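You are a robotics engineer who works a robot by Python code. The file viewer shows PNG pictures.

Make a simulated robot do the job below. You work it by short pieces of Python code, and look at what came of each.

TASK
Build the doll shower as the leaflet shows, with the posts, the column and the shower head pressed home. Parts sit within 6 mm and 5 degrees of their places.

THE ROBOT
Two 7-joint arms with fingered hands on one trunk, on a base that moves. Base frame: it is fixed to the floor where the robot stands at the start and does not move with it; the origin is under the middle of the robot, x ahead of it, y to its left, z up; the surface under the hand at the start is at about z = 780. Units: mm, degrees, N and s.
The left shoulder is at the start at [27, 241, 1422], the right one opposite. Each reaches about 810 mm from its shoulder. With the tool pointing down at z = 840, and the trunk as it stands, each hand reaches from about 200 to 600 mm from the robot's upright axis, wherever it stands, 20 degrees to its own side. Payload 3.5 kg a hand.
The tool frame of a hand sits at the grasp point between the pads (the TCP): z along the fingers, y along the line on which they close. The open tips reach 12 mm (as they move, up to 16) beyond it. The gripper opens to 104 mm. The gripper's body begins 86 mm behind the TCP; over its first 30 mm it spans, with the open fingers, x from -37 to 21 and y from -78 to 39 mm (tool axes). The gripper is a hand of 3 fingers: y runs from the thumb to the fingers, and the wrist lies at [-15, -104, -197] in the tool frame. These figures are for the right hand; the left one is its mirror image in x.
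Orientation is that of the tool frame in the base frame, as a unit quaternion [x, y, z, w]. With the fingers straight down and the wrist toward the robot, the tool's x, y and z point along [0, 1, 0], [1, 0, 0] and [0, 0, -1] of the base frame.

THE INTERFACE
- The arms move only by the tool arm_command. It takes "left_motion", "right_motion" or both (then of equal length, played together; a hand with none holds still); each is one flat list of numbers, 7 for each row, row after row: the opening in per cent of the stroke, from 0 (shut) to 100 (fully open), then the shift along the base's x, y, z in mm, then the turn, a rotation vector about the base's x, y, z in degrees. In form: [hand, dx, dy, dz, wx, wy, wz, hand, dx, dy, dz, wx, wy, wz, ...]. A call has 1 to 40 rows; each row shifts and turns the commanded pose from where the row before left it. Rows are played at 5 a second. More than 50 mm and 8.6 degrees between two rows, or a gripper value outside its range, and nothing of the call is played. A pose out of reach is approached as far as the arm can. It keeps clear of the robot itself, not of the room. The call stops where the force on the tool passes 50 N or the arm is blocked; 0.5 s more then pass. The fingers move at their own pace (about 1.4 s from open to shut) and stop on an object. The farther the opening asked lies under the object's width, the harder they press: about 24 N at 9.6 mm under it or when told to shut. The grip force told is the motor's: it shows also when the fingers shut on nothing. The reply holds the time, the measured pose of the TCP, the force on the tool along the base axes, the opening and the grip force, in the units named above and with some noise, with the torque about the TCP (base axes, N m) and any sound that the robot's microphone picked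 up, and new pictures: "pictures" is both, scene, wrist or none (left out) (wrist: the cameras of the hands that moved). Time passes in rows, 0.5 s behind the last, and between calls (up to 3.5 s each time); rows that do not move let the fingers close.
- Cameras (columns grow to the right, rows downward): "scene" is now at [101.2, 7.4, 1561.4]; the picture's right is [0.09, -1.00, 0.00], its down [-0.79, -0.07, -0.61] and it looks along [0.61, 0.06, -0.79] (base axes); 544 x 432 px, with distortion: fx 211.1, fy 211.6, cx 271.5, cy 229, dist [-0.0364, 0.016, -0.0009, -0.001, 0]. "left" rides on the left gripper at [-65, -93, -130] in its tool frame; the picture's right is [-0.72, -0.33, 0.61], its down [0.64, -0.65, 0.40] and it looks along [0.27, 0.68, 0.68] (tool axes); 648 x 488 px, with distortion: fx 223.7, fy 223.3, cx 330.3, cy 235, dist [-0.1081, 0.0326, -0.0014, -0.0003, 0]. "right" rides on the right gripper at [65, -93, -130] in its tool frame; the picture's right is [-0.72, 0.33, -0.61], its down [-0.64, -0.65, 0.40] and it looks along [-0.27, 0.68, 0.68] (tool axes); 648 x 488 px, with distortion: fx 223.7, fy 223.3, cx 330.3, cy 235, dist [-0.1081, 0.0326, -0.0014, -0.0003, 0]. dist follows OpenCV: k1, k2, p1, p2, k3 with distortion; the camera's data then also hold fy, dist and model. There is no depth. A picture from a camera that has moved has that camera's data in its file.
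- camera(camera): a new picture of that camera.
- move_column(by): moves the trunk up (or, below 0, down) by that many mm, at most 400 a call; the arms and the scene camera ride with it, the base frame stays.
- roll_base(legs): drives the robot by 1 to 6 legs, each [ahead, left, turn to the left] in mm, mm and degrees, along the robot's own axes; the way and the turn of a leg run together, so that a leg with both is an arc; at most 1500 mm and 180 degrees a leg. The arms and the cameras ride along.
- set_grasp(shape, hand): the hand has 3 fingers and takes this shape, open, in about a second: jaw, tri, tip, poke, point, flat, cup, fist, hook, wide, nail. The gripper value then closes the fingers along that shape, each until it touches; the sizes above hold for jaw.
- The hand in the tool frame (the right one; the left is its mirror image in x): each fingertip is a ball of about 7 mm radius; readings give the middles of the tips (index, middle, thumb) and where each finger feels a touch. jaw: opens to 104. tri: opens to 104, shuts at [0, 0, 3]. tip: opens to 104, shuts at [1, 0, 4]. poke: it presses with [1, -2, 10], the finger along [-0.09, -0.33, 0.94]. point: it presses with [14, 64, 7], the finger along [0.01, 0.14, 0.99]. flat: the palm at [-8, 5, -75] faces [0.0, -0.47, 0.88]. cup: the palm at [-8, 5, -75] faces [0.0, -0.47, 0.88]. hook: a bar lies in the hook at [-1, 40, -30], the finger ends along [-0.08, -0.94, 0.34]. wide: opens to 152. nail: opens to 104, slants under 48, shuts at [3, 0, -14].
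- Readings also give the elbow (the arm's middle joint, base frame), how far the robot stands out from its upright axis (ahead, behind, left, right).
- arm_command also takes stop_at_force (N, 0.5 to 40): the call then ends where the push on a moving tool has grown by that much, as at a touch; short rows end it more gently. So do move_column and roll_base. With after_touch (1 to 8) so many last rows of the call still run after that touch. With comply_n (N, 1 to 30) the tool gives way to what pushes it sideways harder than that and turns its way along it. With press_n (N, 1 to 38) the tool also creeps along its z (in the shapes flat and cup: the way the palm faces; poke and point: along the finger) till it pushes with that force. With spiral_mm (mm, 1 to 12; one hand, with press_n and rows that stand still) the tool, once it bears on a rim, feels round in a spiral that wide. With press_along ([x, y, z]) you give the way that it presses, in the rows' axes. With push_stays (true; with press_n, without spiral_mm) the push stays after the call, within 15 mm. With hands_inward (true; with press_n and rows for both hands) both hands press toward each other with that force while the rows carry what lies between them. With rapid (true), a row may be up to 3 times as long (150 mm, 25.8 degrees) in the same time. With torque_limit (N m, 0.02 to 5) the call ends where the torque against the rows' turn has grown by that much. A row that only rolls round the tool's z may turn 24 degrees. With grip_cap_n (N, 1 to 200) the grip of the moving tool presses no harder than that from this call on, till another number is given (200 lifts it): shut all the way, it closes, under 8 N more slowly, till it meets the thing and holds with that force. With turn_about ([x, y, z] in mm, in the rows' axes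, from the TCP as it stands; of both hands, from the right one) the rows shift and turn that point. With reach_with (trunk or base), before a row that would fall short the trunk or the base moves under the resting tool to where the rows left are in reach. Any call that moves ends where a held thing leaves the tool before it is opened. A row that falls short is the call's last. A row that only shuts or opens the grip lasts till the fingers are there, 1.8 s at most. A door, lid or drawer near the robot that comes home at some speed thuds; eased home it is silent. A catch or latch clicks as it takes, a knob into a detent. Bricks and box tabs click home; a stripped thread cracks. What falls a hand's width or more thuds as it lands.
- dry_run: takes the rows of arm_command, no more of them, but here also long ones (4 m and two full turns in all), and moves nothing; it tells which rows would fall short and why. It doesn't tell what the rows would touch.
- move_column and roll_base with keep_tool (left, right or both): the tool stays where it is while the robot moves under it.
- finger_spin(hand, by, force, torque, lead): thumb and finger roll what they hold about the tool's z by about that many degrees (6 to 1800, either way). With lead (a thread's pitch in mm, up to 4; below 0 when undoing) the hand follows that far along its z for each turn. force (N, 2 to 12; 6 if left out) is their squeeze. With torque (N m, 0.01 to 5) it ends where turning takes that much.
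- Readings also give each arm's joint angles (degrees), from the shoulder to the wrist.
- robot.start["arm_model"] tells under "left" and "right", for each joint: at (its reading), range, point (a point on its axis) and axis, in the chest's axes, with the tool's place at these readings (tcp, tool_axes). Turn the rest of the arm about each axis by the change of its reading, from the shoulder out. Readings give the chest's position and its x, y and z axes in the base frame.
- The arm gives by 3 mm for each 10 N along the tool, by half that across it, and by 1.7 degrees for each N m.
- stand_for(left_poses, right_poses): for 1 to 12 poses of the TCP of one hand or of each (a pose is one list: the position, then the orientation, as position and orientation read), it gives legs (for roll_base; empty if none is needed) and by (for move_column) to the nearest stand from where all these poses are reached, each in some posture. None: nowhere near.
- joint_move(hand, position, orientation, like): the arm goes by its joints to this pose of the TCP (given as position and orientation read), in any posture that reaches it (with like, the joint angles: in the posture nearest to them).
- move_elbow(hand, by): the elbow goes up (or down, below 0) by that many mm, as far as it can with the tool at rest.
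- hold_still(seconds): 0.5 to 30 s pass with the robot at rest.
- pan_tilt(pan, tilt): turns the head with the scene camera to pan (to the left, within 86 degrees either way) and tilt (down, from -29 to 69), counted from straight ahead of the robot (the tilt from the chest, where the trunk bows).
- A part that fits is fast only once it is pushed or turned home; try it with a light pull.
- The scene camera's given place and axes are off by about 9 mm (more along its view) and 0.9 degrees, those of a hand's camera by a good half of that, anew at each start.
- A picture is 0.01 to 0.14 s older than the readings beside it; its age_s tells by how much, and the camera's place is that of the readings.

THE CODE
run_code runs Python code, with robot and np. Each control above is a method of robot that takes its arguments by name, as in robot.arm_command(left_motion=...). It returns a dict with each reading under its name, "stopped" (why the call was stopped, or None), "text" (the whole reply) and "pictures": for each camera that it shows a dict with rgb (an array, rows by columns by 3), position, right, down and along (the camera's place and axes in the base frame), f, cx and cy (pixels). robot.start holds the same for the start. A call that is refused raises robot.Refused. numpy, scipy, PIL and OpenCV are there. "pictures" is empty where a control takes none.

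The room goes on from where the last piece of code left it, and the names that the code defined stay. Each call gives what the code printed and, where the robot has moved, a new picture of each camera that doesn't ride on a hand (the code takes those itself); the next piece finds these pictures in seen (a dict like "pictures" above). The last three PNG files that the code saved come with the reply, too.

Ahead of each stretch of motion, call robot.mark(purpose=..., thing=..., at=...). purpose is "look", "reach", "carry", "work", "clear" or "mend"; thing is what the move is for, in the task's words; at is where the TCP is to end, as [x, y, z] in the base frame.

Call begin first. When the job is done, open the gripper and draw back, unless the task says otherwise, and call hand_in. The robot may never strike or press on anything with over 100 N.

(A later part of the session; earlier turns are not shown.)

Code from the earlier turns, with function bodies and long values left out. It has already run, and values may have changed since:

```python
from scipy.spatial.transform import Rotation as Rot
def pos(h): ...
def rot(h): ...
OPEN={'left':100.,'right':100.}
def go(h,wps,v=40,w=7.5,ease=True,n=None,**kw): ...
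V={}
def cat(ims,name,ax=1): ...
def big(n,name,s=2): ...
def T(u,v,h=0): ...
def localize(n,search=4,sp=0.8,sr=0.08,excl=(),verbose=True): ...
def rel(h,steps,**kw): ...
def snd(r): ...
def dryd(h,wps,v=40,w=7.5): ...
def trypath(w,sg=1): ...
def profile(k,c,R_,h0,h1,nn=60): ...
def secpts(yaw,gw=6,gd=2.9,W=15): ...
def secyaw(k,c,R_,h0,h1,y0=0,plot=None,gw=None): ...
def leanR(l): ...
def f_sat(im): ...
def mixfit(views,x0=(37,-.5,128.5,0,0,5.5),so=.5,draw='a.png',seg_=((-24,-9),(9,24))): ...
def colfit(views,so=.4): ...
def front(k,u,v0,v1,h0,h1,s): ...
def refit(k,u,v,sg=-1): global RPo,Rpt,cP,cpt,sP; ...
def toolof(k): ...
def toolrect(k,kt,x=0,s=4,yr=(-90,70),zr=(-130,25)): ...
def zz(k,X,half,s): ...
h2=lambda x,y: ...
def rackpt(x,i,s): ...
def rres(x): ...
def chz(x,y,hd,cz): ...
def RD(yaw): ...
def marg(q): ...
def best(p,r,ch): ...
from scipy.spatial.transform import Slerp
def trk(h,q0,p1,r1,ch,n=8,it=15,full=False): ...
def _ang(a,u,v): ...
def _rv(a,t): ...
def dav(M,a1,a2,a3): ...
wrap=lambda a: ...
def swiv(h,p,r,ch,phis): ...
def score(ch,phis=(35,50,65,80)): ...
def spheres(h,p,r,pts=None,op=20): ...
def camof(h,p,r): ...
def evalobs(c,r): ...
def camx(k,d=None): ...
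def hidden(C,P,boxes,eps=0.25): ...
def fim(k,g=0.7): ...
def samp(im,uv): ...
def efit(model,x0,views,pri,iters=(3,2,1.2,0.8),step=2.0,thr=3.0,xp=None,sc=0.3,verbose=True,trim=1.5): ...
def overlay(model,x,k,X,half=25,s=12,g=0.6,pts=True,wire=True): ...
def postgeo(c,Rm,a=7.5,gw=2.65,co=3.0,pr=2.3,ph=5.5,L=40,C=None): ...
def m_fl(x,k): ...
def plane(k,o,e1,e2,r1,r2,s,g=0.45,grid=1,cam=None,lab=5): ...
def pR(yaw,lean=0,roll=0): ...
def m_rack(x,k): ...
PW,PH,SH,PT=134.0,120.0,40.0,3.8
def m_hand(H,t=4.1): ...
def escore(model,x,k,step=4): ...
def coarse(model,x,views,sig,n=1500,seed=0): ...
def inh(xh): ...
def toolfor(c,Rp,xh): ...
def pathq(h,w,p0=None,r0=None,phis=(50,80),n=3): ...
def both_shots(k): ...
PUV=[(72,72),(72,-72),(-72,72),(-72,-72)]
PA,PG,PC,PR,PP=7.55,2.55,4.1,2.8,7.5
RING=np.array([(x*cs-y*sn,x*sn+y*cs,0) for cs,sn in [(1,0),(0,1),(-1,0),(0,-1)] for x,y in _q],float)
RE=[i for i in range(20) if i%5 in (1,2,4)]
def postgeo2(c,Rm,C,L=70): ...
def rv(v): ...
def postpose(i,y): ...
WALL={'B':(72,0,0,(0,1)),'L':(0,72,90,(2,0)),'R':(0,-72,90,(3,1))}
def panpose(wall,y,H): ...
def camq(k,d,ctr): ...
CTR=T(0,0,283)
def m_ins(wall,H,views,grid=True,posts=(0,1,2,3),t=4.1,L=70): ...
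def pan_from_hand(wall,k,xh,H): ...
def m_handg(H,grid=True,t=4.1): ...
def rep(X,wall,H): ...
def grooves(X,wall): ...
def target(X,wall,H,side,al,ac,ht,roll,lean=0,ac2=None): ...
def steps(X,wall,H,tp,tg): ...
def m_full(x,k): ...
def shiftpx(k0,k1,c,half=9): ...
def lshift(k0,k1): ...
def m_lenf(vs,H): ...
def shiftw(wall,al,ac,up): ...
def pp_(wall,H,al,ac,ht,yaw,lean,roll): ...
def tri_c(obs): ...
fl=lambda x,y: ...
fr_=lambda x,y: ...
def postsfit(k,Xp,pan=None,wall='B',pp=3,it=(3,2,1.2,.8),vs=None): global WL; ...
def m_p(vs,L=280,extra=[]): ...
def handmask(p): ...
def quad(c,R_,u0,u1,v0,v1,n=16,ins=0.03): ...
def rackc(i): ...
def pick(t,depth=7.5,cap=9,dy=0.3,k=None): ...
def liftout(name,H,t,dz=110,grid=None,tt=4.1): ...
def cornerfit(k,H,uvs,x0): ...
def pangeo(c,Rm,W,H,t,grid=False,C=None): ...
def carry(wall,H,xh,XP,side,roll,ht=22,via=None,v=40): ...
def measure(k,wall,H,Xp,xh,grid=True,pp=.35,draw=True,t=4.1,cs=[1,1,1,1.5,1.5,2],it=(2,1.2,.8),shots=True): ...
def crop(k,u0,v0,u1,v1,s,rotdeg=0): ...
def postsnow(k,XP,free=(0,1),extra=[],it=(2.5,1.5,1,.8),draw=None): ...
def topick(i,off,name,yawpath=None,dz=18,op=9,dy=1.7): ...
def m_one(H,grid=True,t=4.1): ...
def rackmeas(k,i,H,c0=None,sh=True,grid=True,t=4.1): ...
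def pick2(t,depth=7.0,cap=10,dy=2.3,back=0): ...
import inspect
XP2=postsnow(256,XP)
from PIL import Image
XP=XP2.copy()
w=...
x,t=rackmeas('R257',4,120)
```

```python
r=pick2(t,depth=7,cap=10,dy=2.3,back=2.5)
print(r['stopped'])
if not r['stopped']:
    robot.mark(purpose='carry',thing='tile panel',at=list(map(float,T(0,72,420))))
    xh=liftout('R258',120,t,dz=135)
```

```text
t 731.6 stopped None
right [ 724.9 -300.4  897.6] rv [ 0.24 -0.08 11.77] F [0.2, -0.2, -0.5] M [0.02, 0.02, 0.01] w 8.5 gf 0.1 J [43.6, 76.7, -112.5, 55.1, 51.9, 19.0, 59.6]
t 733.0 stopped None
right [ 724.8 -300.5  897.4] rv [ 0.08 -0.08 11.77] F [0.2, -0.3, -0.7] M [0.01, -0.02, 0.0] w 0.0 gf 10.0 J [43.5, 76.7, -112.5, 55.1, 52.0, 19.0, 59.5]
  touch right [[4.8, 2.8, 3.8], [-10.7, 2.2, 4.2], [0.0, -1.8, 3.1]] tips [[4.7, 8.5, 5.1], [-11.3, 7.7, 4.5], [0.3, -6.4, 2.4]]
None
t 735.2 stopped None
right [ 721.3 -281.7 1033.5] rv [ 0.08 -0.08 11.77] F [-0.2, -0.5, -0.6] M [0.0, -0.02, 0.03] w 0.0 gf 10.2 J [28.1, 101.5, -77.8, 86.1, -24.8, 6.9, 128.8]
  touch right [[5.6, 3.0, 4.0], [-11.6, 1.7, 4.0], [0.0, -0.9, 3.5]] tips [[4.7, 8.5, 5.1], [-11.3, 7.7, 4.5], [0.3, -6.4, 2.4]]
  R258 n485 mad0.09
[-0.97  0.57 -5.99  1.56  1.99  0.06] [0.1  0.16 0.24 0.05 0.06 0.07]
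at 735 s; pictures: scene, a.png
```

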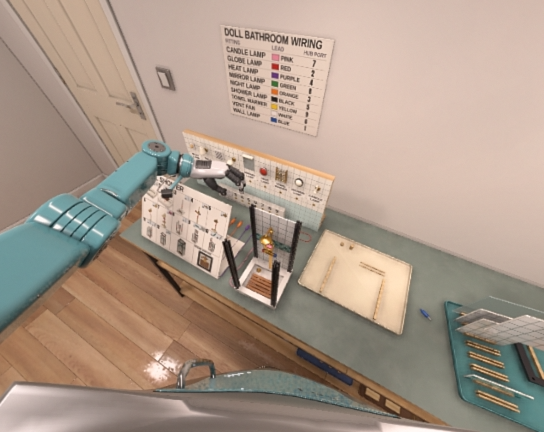

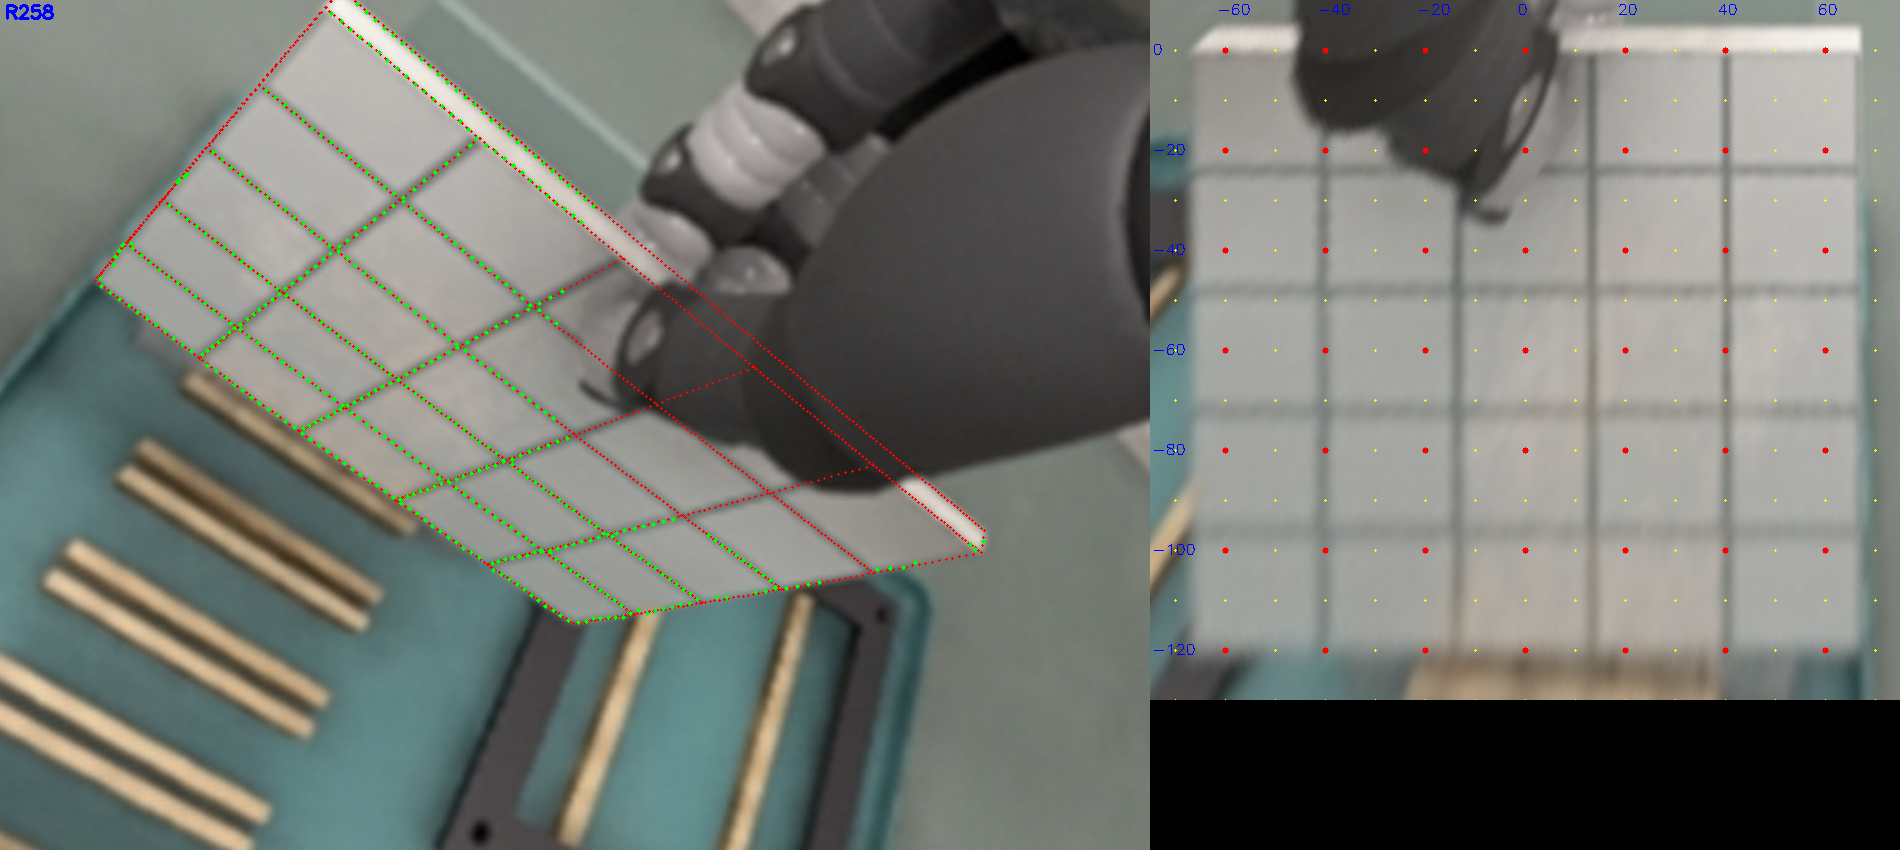

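```python
def viaL(ph,Rh,sl):
    return [(np.array([712,-30,max(ph[2]-135,pos('right')[2]+40)]),sl(.3),0),(np.array([610,240,ph[2]+8]),sl(.8),0),(ph+(T(0,-70,0)-T(0,0,0))+[0,0,6],Rh,0),(ph,Rh,0,28)]
w=carry('L',120,xh,XP,1,-2,ht=20,via=viaL)
print([np.round(a[0]) for a in w]); print(dryd('right',w,v=36))
print(robot.start['arm_model']['right'])
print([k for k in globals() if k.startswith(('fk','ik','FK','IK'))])
```

```text
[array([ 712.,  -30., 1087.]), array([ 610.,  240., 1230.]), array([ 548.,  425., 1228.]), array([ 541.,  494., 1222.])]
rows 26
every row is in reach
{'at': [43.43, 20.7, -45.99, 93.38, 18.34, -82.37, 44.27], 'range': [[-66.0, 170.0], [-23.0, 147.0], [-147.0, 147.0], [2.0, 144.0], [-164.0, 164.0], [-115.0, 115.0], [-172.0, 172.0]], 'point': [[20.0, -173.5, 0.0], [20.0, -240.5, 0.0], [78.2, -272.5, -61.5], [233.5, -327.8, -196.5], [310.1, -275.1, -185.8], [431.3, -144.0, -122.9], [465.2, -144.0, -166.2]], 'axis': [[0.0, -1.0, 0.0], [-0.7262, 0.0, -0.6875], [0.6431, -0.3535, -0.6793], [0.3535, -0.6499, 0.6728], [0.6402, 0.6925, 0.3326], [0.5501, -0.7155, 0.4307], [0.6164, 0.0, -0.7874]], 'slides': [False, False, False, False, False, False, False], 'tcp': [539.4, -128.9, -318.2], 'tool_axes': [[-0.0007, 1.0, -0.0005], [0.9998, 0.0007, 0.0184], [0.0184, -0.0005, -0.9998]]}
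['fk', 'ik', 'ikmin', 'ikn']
at 735 s; pictures: scene
```

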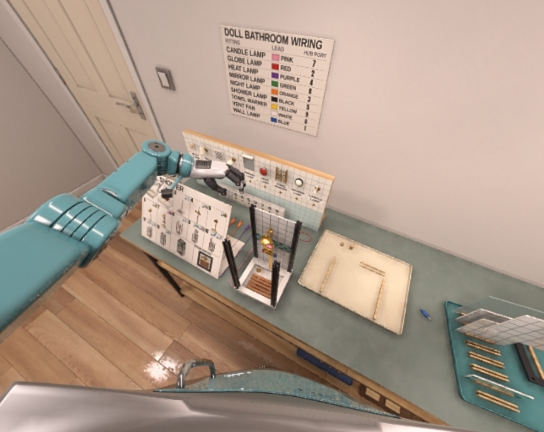

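```python
robot.mark(purpose='carry',thing='tile panel',at=list(map(float,w[-1][0])))
r=go('right',w,v=36)
print(r['stopped'],snd(r))
XP[0]=-.4; XP[4]=.5
X,xh,cr=measure(259,'L',120,XP,xh,pp=1.0,cs=[1,1,1.5,3,3,4])
cat([np.array(Image.fromarray(V[q]['rgb']).resize((972,732),Image.BICUBIC)) for q in ['R259','L259']],'b.png')
```

```text
t 742.5 stopped None
right [ 540.9  494.3 1221.8] rv [ 0.46 -3.22 98.12] F [0.0, 0.0, -0.9] M [0.0, 0.02, 0.02] w 0.0 gf 9.2 J [71.5, -1.0, -56.8, 75.7, 63.0, -75.8, -7.8]
  touch right [[7.6, 3.4, 3.9], [-11.8, 2.6, 4.2], [-0.8, -2.6, 4.7]] tips [[5.9, 6.8, 4.3], [-11.1, 7.1, 4.1], [-0.5, -6.9, 4.0]]
None []
in hand [-0.81 -0.36 -6.17  1.26  1.14  0.82] loc [-0.14  0.44 -0.68 -0.08  0.    0.06]
  R259 n526 mad0.11 L259 n1071 mad0.11
posts [[-0.38, 1.8, 0.58, 0.36], [0.5, -2.36, -0.39, -0.5], [0.36, -0.93, -0.18, 3.44], [1.6, 1.6, 0.08, 1.1]]
panel [ 1.31  3.13 20.42 -1.19 -0.86 -0.99] sd [0.22 0.26 0.16 0.06 0.07 0.04] cams [ 0.12 -0.28 -0.75 -0.09 -0.07  0.12 -0.22  0.34  0.33  0.07  0.09 -0.11]
  corner at FL along 1.64 across 2.39 height 19.45
  corner at BL along 0.95 across 2.74 height 21.01
at 743 s; pictures: scene, a.png, b.png
```

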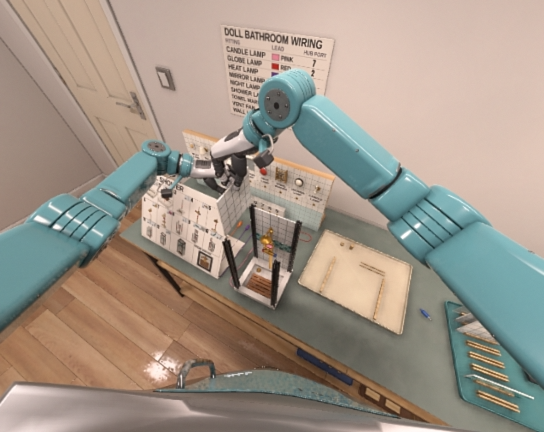

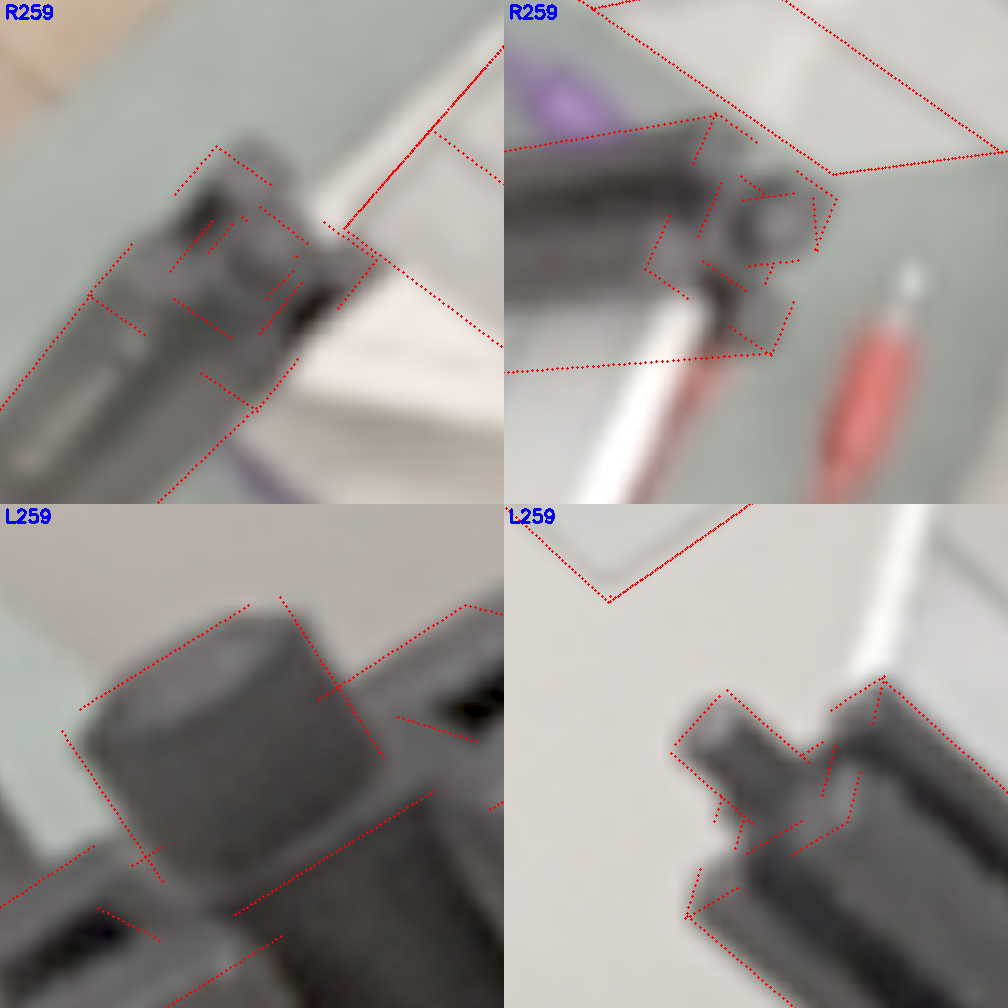

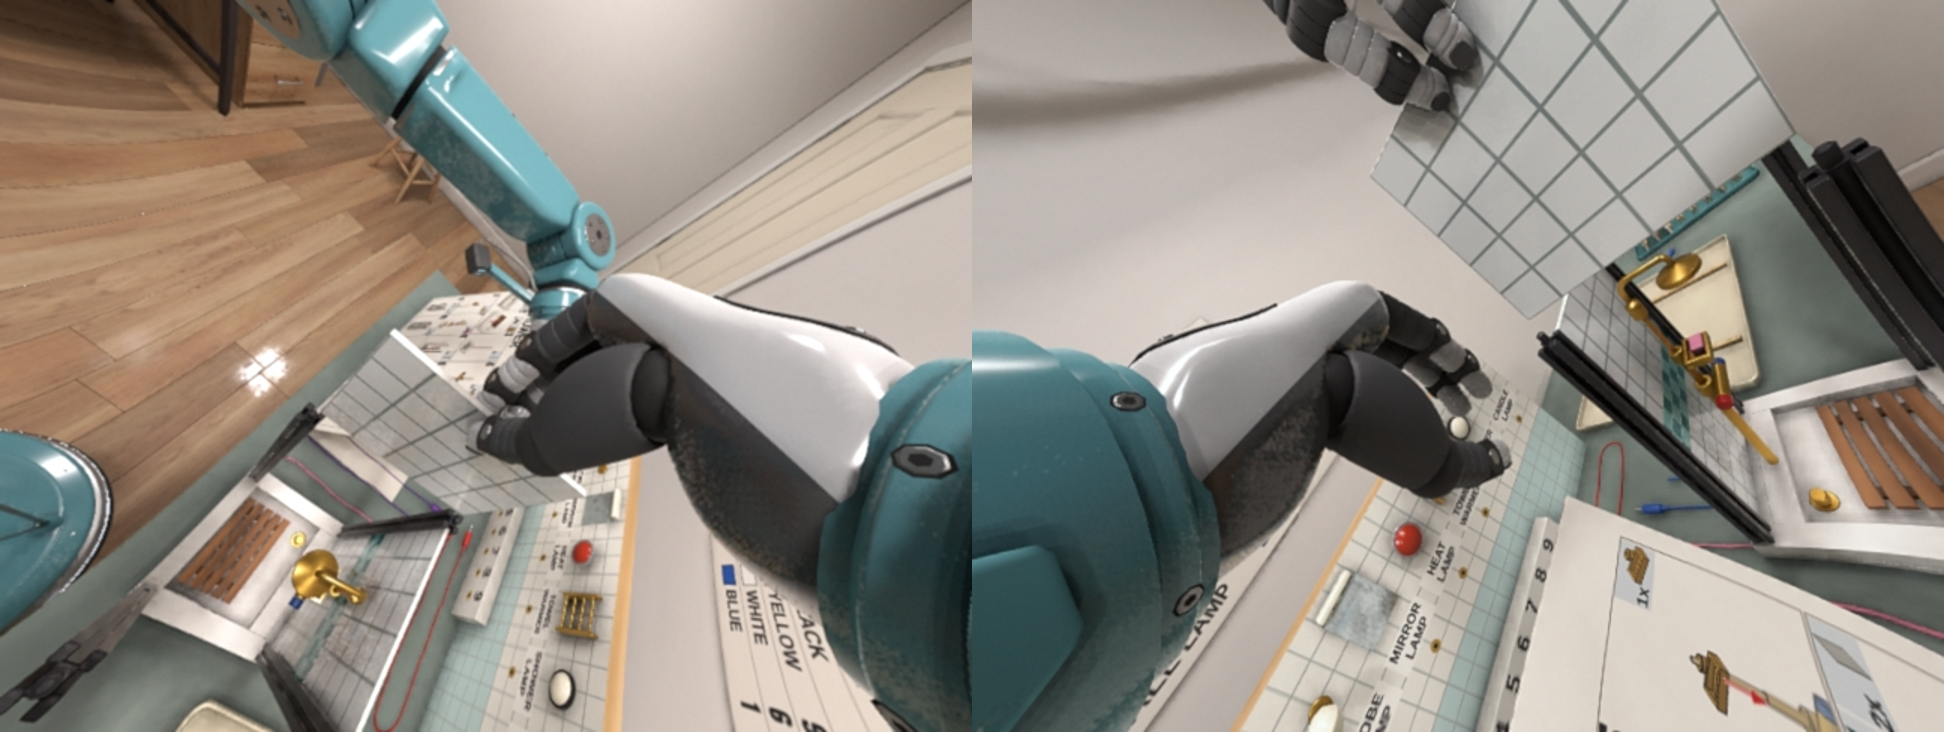

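```python
S_=steps(X,'L',120,toolof('R259')[0],[(target(X,'L',120,1,-.5,0,9,-2),3),(target(X,'L',120,1,-.5,0,5,-2),2)])
print(np.round(S_,2))
r=rel('right',S_,stop_at_force=2.5)
X,xh,cr=measure(260,'L',120,X,xh,pp=.6)
```

```text
[[ 0.05 -0.28 -3.11 -0.24 -0.37 -0.05]
 [ 0.05 -0.28 -3.11 -0.24 -0.37 -0.05]
 [ 0.05 -0.28 -3.12 -0.24 -0.37 -0.05]
 [ 0.    0.   -2.    0.    0.    0.  ]
 [ 0.    0.   -2.    0.    0.    0.  ]]
t 744.0 stopped None
right [ 541.3  493.1 1209.9] rv [-1.19 -3.4  98.23] F [-0.2, -0.2, -1.1] M [-0.02, 0.03, 0.01] w 0.0 gf 9.9 J [70.5, -0.8, -58.0, 76.2, 61.5, -75.3, -7.7]
  touch right [[7.0, 3.0, 4.2], [-10.7, 2.5, 4.2], [-0.1, -2.1, 4.1]] tips [[5.9, 6.8, 4.3], [-11.1, 7.1, 4.1], [-0.5, -6.9, 4.0]]
in hand [-0.86 -0.25 -6.    1.26  1.11  0.92] loc [ 0.78 -0.34  0.29 -0.01  0.05 -0.05]
  R260 n553 mad0.11 L260 n1065 mad0.09
posts [[-0.2, 1.6, 0.63, 0.28], [0.5, -2.36, -0.39, -0.5], [0.23, -0.82, -0.18, 3.51], [1.6, 1.6, 0.08, 1.1]]
panel [-1.05 -0.69  6.84 -1.31  0.1  -2.04] sd [0.2  0.24 0.16 0.07 0.07 0.04] cams [ 0.54 -0.58 -0.79 -0.07 -0.04  0.21 -0.52  0.59  0.5   0.05  0.05 -0.21]
  corner at FL along -0.88 across -1.71 height 4.64
  corner at BL along -1.19 across -0.73 height 8.60
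at 744 s; pictures: scene, a.png
```

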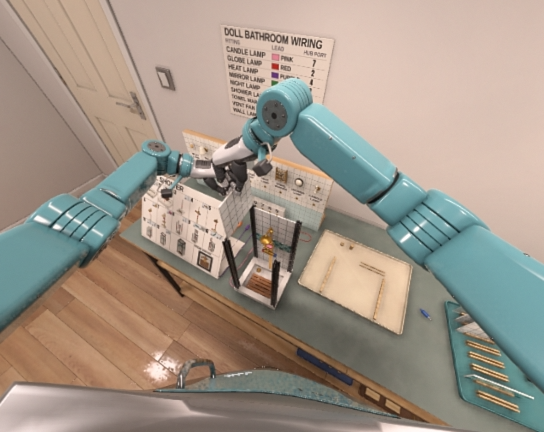

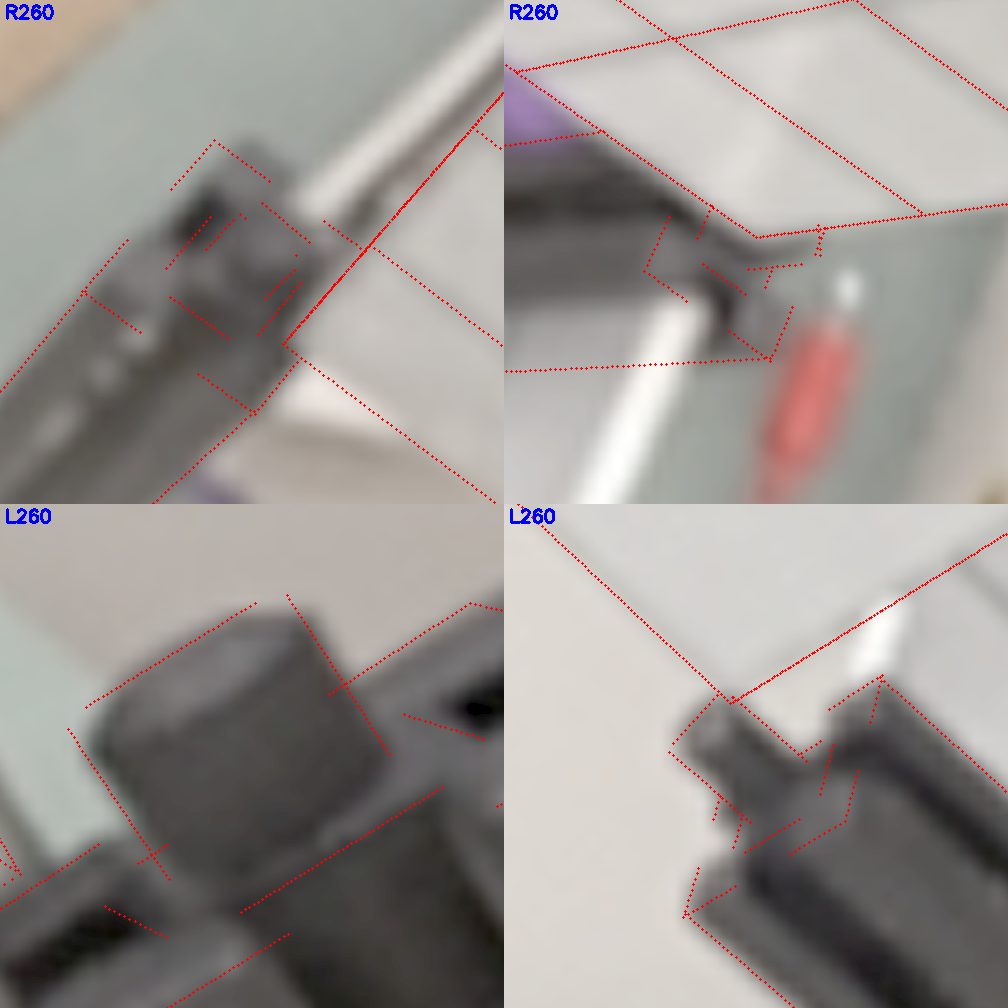

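```python
vs=['R260','L260']; mi=m_ins('L',120,vs,True,(2,0))
cat([np.hstack([overlay(mi,X,'R260',T(*PUV[2],287),22,20,0.5,False,wire=wi) for wi in (False,True)]),np.hstack([overlay(mi,X,'L260',T(-66,72,287),44,10,0.5,False,wire=wi) for wi in (False,True)])],'a.png',0)
```

```text
at 744 s; pictures: a.png
```

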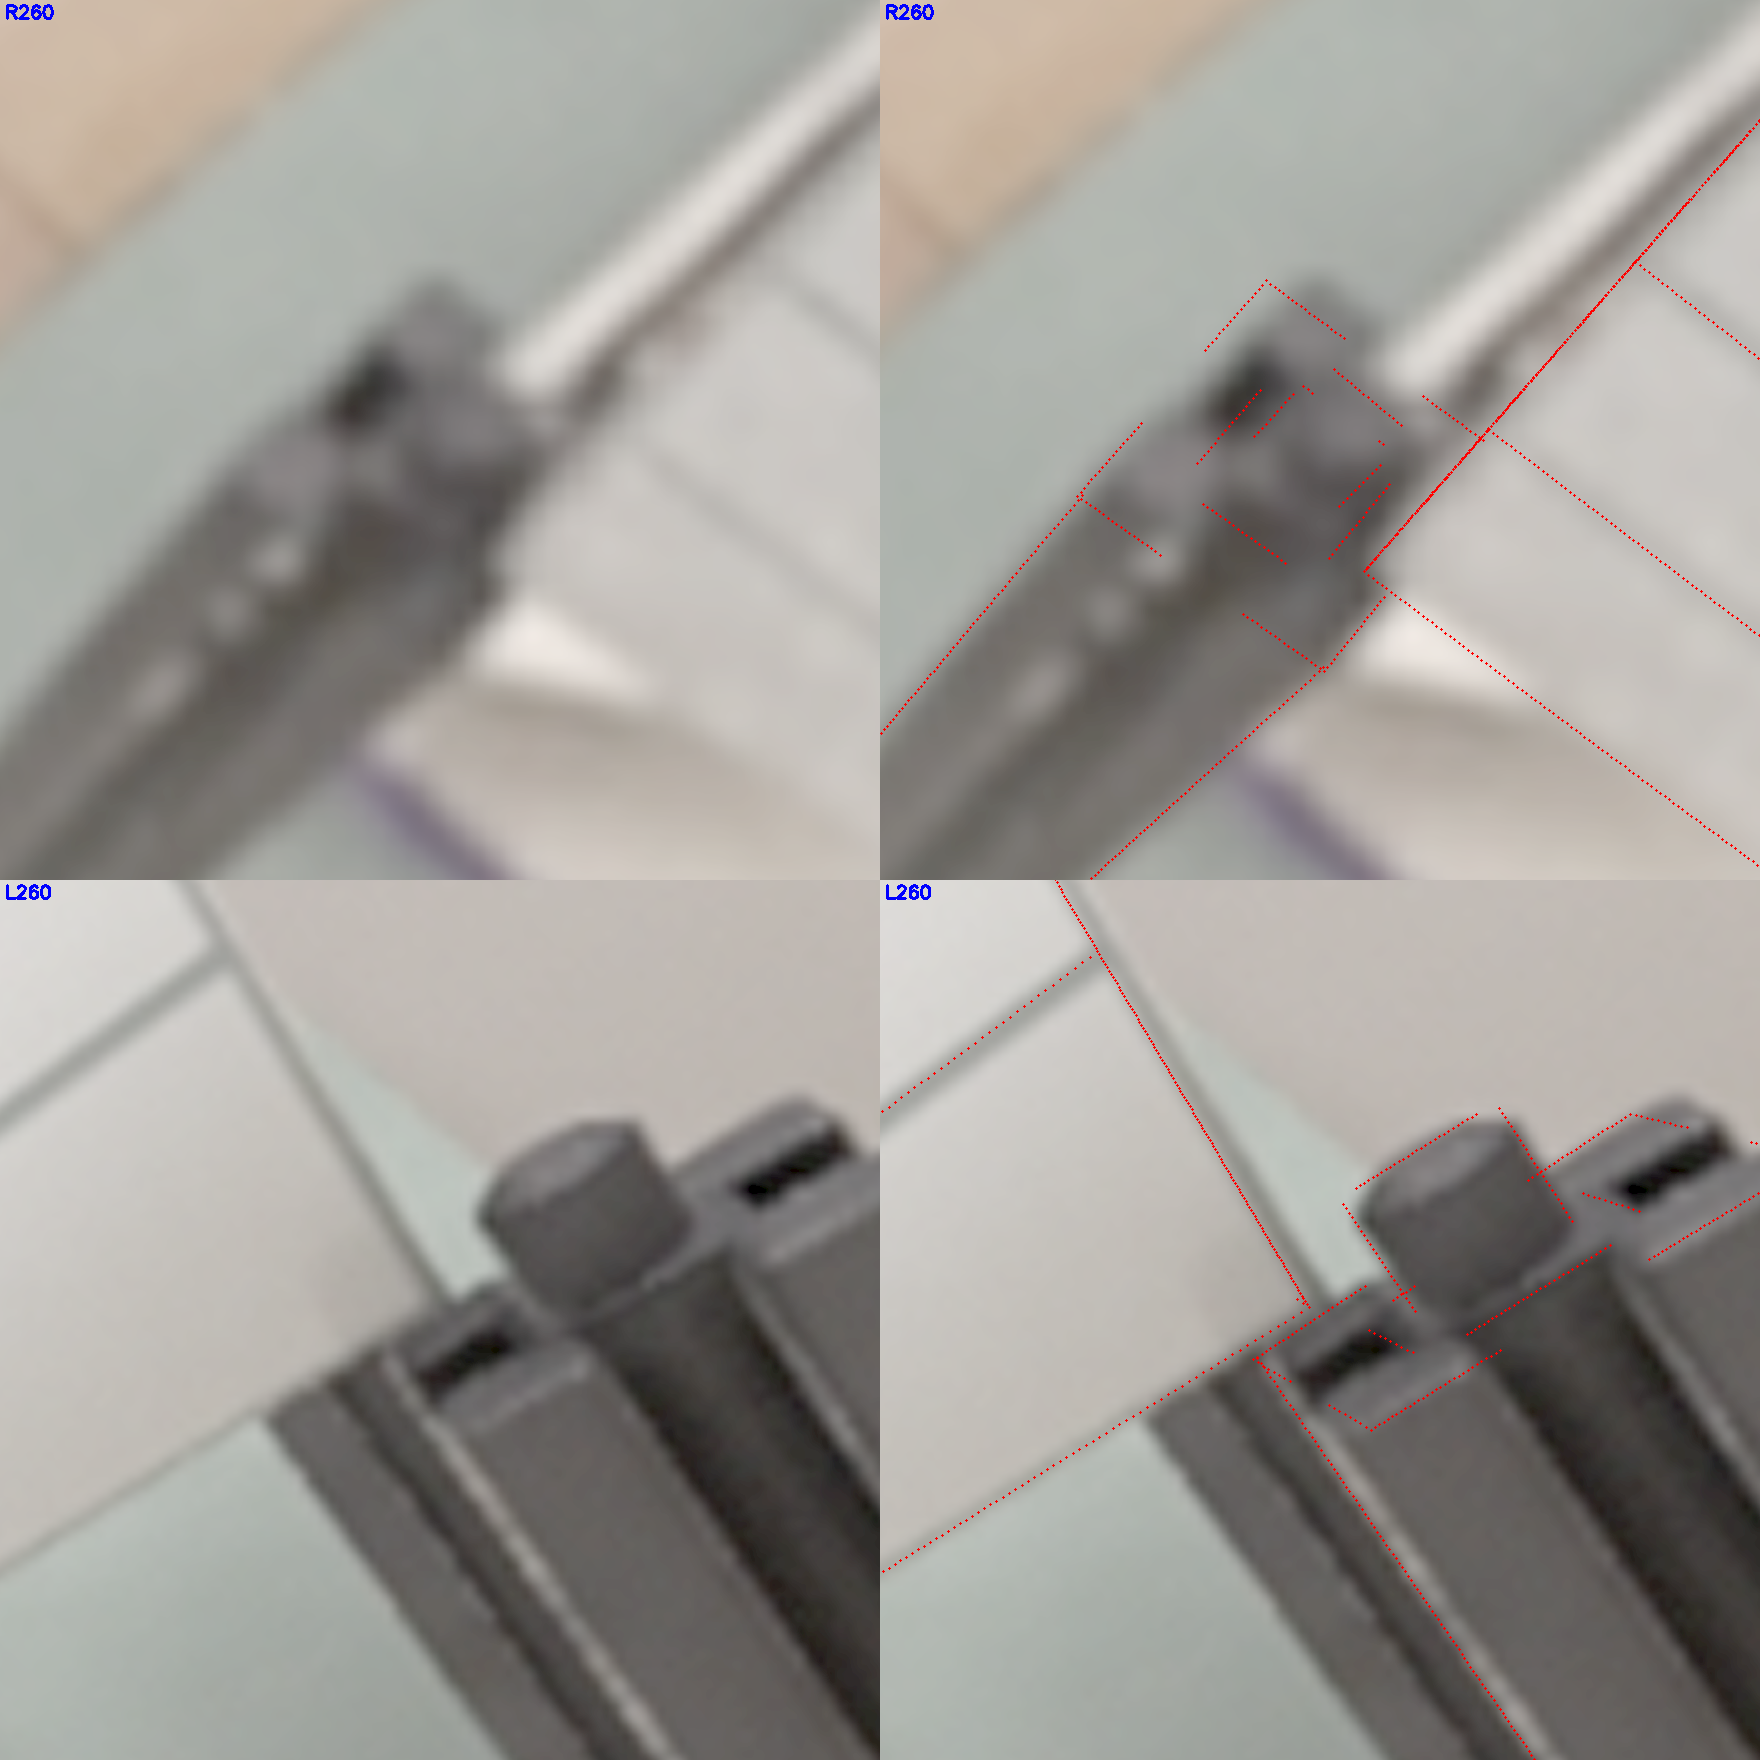

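```python
print(RING.round(2).tolist(),RE,PA,PG,PC,PR,PP)
def m_post(i,views,Xc,L=70,extra=[]):
    def m(y,k):
        j=views.index(k); cam=camq(k,Xc[22+6*j:28+6*j],CTR); a,b,b_=postgeo2(*postpose(i,y),cam['position'],L)
        return cam,a,b,[0]*len(a),b_+extra
    return m
c,Rm=panpose('L',X[16:22],120); ex=pangeo(c,Rm,PW,120,4.1,True,c)[3]
mp=m_post(2,vs,X,70,ex)
for y0 in ([.2,-.8,-.2,3.5],[0,.3,0,0],[-.5,.5,0,-3],[0,.3,.5,3]):
    for vv in (['R260'],['L260'],vs):
        y=efit(mp,np.array(y0,float),vv,[2,2,.3,4],iters=(2,1.5,1,.8),step=1.2,trim=1.0); print(y0,vv,np.round(y,2),np.round(efit.sd,2))
```

```text
[[4.1, 2.55, 0.0], [7.55, 2.55, 0.0], [7.55, 7.55, 0.0], [2.55, 7.55, 0.0], [2.55, 4.1, 0.0], [-2.55, 4.1, 0.0], [-2.55, 7.55, 0.0], [-7.55, 7.55, 0.0], [-7.55, 2.55, 0.0], [-4.1, 2.55, 0.0], [-4.1, -2.55, 0.0], [-7.55, -2.55, 0.0], [-7.55, -7.55, 0.0], [-2.55, -7.55, 0.0], [-2.55, -4.1, 0.0], [2.55, -4.1, 0.0], [2.55, -7.55, 0.0], [7.55, -7.55, 0.0], [7.55, -2.55, 0.0], [4.1, -2.55, 0.0]] [1, 2, 4, 6, 7, 9, 11, 12, 14, 16, 17, 19] 7.55 2.55 4.1 2.8 7.5
  R260 n52 mad0.14
[0.2, -0.8, -0.2, 3.5] ['R260'] [ 0.95  0.59 -0.14 -1.44] [0.14 0.25 0.3  1.12]
  L260 n177 mad0.08
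[0.2, -0.8, -0.2, 3.5] ['L260'] [ 0.25 -0.68 -0.22  3.42] [0.07 0.56 0.27 0.29]
  R260 n48 mad0.18 L260 n181 mad0.08
[0.2, -0.8, -0.2, 3.5] ['R260', 'L260'] [0.43 0.71 0.28 2.77] [0.03 0.17 0.1  0.14]
  R260 n52 mad0.13
[0, 0.3, 0, 0] ['R260'] [ 0.98  0.5   0.05 -1.73] [0.13 0.25 0.3  1.12]
  L260 n181 mad0.08
[0, 0.3, 0, 0] ['L260'] [0.38 0.32 0.18 2.96] [0.07 0.54 0.27 0.28]
  R260 n49 mad0.18 L260 n181 mad0.08
[0, 0.3, 0, 0] ['R260', 'L260'] [0.44 0.77 0.31 2.74] [0.02 0.16 0.1  0.14]
  R260 n53 mad0.12
[-0.5, 0.5, 0, -3] ['R260'] [ 1.    0.49  0.04 -1.98] [0.14 0.25 0.3  1.13]
  L260 n181 mad0.14
[-0.5, 0.5, 0, -3] ['L260'] [ 0.02  0.89  0.52 -1.26] [0.06 0.46 0.24 0.21]
  R260 n16 mad0.20 L260 n180 mad0.14
[-0.5, 0.5, 0, -3] ['R260', 'L260'] [-0.02  0.6   0.37 -1.13] [0.03 0.16 0.09 0.13]
  R260 n52 mad0.12
[0, 0.3, 0.5, 3] ['R260'] [ 0.96  0.33  0.54 -1.51] [0.14 0.25 0.3  1.12]
  L260 n183 mad0.08
[0, 0.3, 0.5, 3] ['L260'] [0.54 1.53 0.7  2.42] [0.06 0.48 0.25 0.25]
  R260 n49 mad0.17 L260 n181 mad0.08
[0, 0.3, 0.5, 3] ['R260', 'L260'] [0.44 0.79 0.41 2.74] [0.02 0.15 0.09 0.14]
at 744 s; pictures: none, as the robot has not moved
```

```python
Xi=X.copy(); Xi[8:12]=[.5,.6,.1,-1.3]
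X,xh,cr=measure(260,'L',120,Xi,xh,pp=.8,shots=False,it=(1.5,1,.8,.8),draw=False)
cat([np.hstack([overlay(mi,X,'R260',T(*PUV[i],287),22,20,0.5,False) for i in (2,0)]),np.hstack([overlay(mi,X,'L260',T(-70,72,287),44,10,0.5,False),overlay(mi,X,'L260',T(70,72,287),22,20,0.5,False)])],'a.png',0)
```

```text
in hand [-0.85 -0.27 -6.03  1.26  1.11  0.92] loc [ 0.78 -0.34  0.29 -0.01  0.05 -0.05]
  R260 n569 mad0.09 L260 n715 mad0.10
posts [[-0.6, 1.96, 0.59, 0.29], [0.5, -2.36, -0.39, -0.5], [0.56, 1.26, 0.23, -1.37], [1.6, 1.6, 0.08, 1.1]]
panel [-0.69 -0.1   7.36 -1.06 -0.14 -1.94] sd [0.21 0.25 0.14 0.07 0.07 0.05] cams [ 0.01 -0.1  -0.54  0.01  0.03  0.06 -0.   -0.08 -0.18 -0.02 -0.06 -0.06]
  corner at FL along -0.18 across -2.48 height 4.87
  corner at BL along -1.24 across -0.80 height 9.04
at 744 s; pictures: a.png
```

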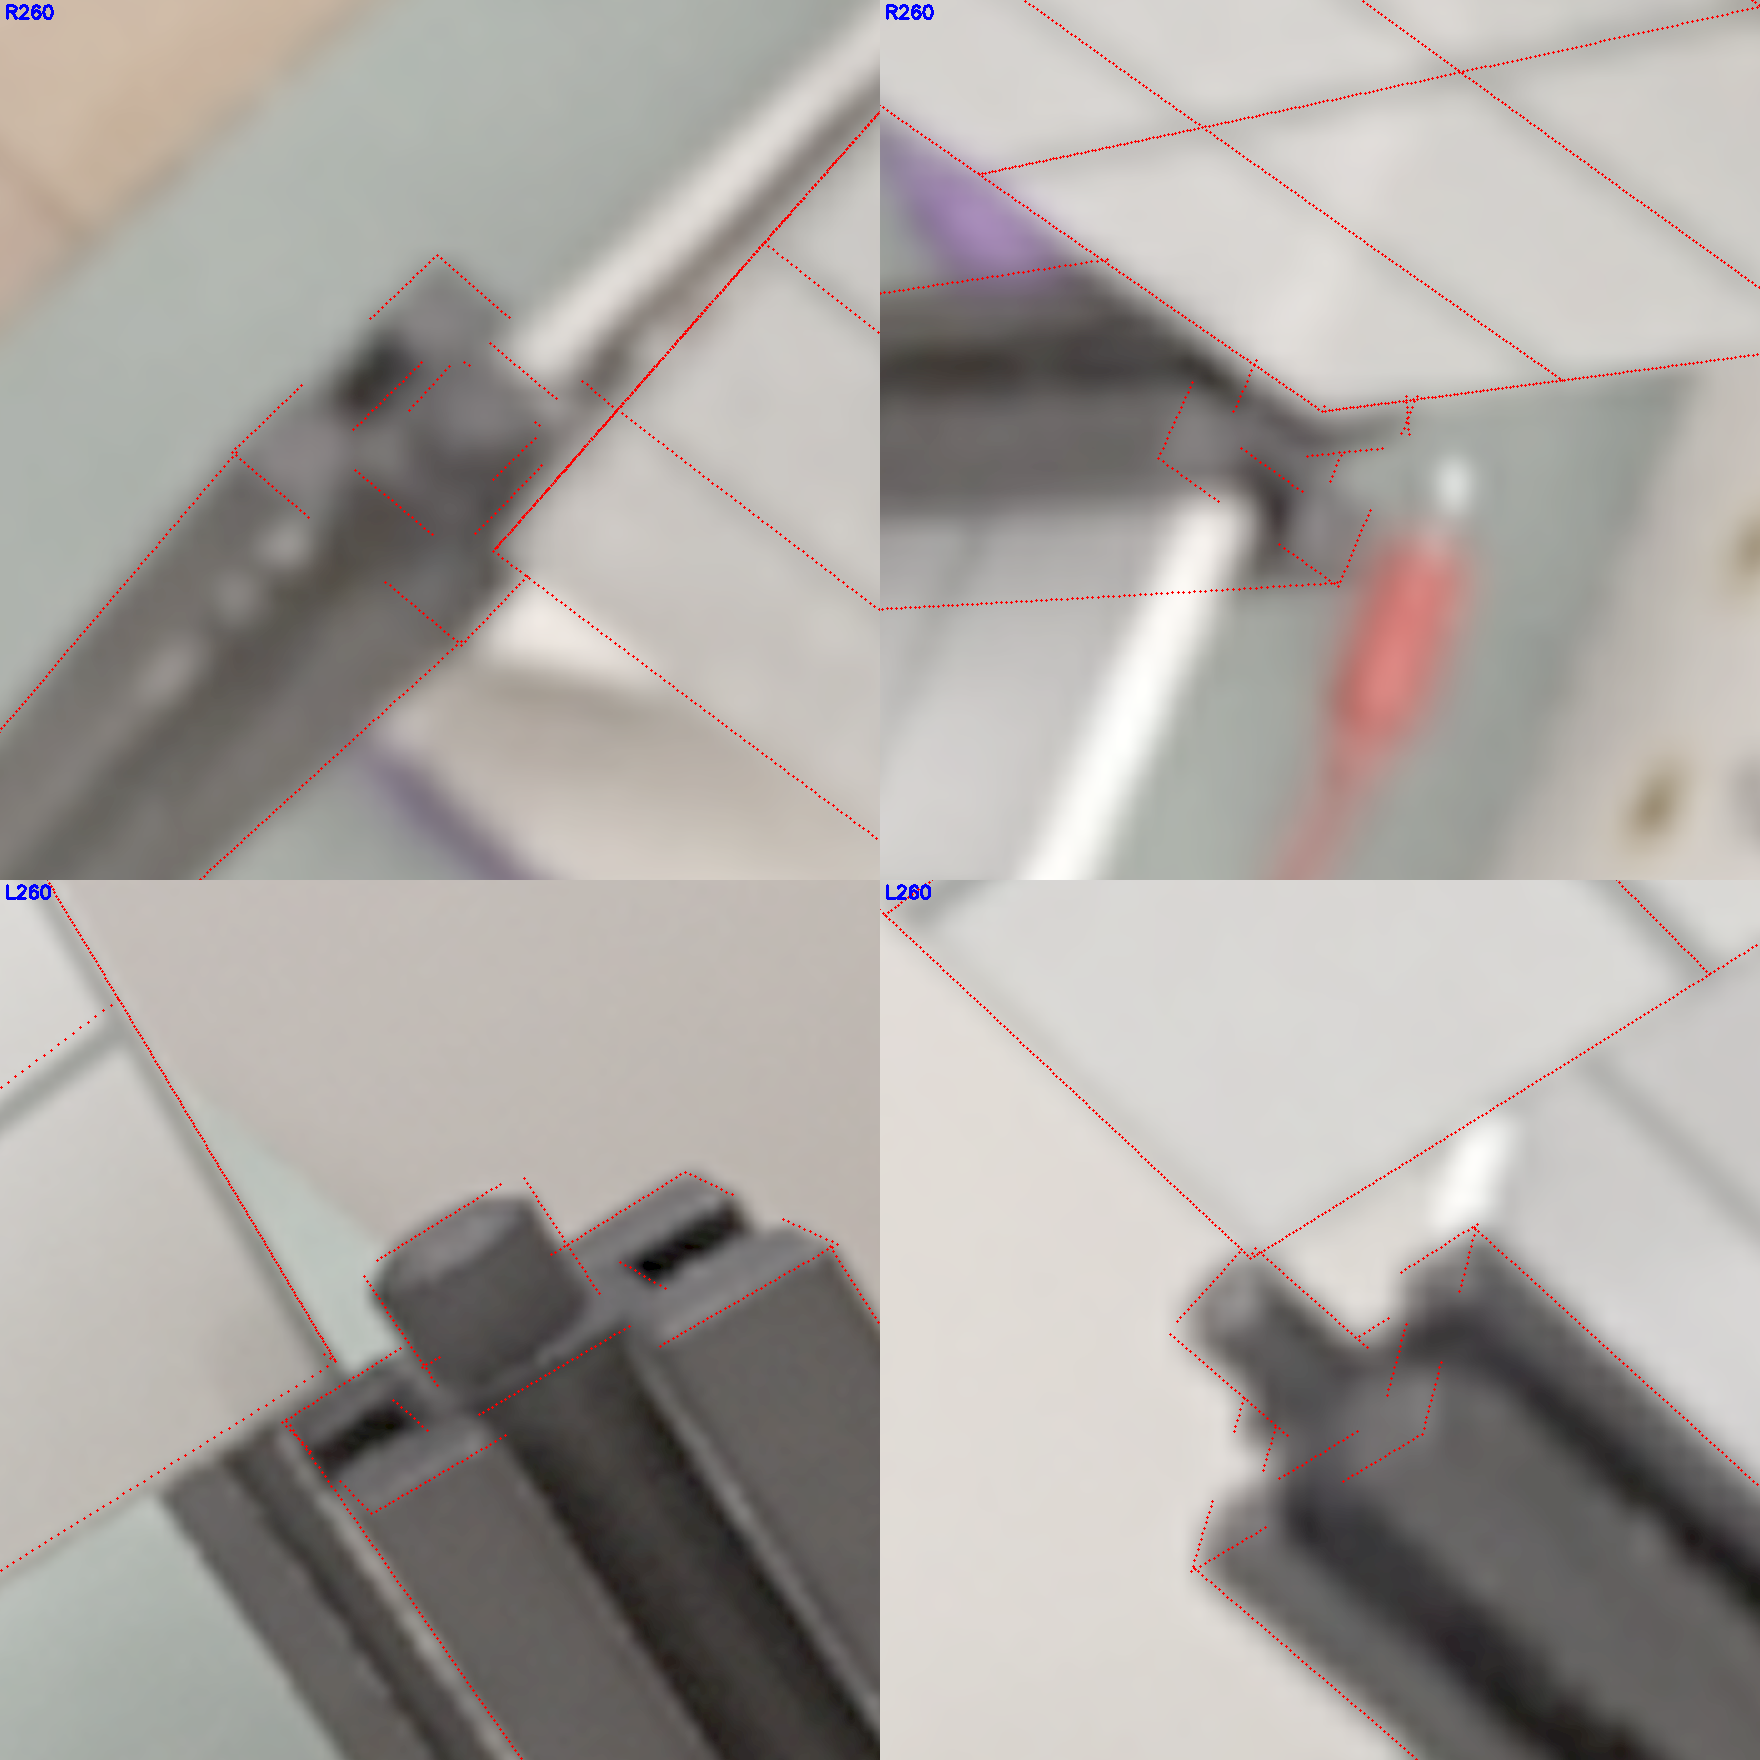

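```python
S_=steps(X,'L',120,toolof('R260')[0],[(target(X,'L',120,1,-.6,0,3,-2),2)])
print(np.round(S_,2))
r=rel('right',S_,stop_at_force=2.5)
X,xh,cr=measure(261,'L',120,X,xh,pp=.4,it=(1.5,1,.8))
```

```text
[[ 0.05  1.   -0.9  -0.06 -0.04 -0.36]
 [ 0.05  1.   -0.9  -0.06 -0.04 -0.36]]
t 744.8 stopped None
right [ 541.9  495.8 1206.1] rv [-1.19 -3.39 97.43] F [0.5, -0.1, -1.0] M [-0.02, 0.01, 0.01] w 0.0 gf 10.3 J [70.6, -1.3, -58.2, 75.5, 60.9, -75.0, -7.0]
  touch right [[7.1, 2.8, 4.6], [-11.1, 2.1, 3.9], [-0.5, -2.0, 4.0]] tips [[5.9, 6.8, 4.3], [-11.1, 7.1, 4.1], [-0.5, -6.9, 4.0]]
in hand [-0.86 -0.15 -5.86  1.31  1.16  0.76] loc [ 0.74  0.72  0.06 -0.07  0.11  0.01]
  R261 n557 mad0.10 L261 n1075 mad0.10
posts [[-0.43, 1.99, 0.6, 0.32], [0.5, -2.36, -0.39, -0.5], [0.48, 1.06, 0.29, -1.23], [1.6, 1.6, 0.08, 1.1]]
panel [-2.05  2.42  5.05 -0.34  0.12 -2.18] sd [0.18 0.21 0.14 0.06 0.07 0.04] cams [-0.05 -0.04 -0.49 -0.06  0.01  0.11 -0.06  0.21  0.02  0.05 -0.03 -0.13]
  corner at FL along -1.63 across 1.06 height 2.22
  corner at BL along -2.43 across 0.87 height 7.01
at 745 s; pictures: scene, a.png
```

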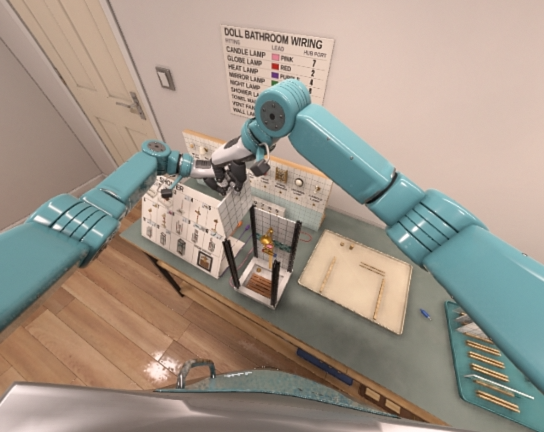

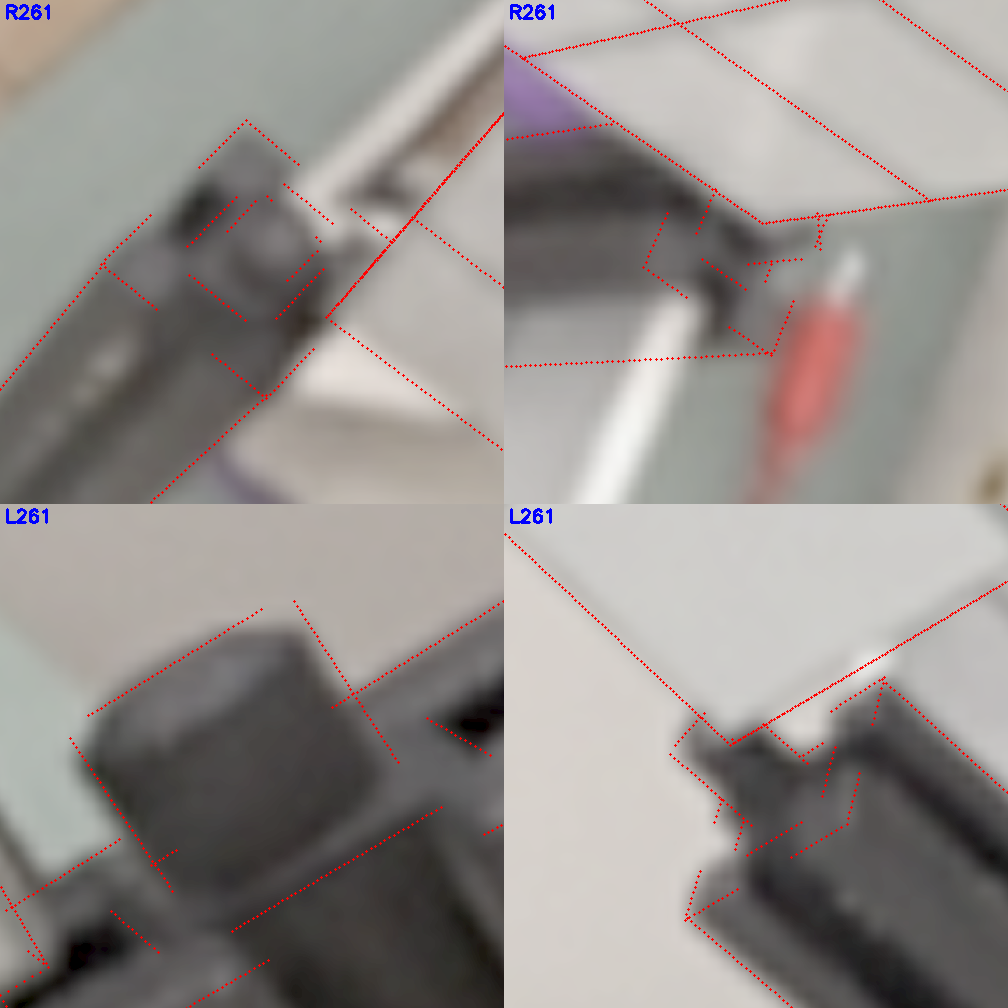

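```python
r=rel('right',[shiftw('L',1.6,-.95,0),shiftw('L',0,0,-.6)],stop_at_force=2.0)
X,xh,cr=measure(262,'L',120,X,xh,pp=.3,it=(1.5,1,.8),draw=False)
if abs(cr[0,1])<.35 and -1.5<cr[0,0]<.4:
    r=rel('right',[shiftw('L',0,-cr[0,1]*.5,-1.3),shiftw('L',0,0,-1.4),shiftw('L',0,0,-1.4)],stop_at_force=2.0)
    X,xh,cr=measure(263,'L',120,X,xh,pp=.4,it=(1.5,1,.8))
```

```text
t 745.4 stopped None
right [ 538.7  494.7 1206. ] rv [-1.19 -3.39 97.43] F [0.4, -0.1, -1.0] M [0.0, 0.01, -0.01] w 0.0 gf 10.1 J [70.3, -1.1, -58.3, 76.4, 60.7, -75.1, -6.5]
  touch right [[6.8, 2.8, 4.8], [-10.5, 2.2, 4.1], [0.3, -1.7, 3.3]] tips [[5.9, 6.8, 4.3], [-11.1, 7.1, 4.1], [-0.5, -6.9, 4.0]]
in hand [-0.86 -0.24 -6.    1.27  1.18  0.86] loc [-0.39  0.43  1.47 -0.    0.    0.  ]
  R262 n551 mad0.08 L262 n539 mad0.06
posts [[-0.51, 1.99, 0.6, 0.31], [0.5, -2.36, -0.39, -0.5], [0.59, 1.1, 0.31, -1.33], [1.6, 1.6, 0.08, 1.1]]
panel [ 0.84  1.71  6.62 -0.33  0.01 -2.03] sd [0.16 0.19 0.18 0.07 0.08 0.05] cams [-0.02  0.08  0.24 -0.03 -0.01  0.07  0.11 -0.05 -0.3   0.04 -0.01 -0.08]
  corner at FL along 1.38 across 0.34 height 3.95
  corner at BL along 0.37 across 0.14 height 8.42
at 745 s; pictures: scene
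```

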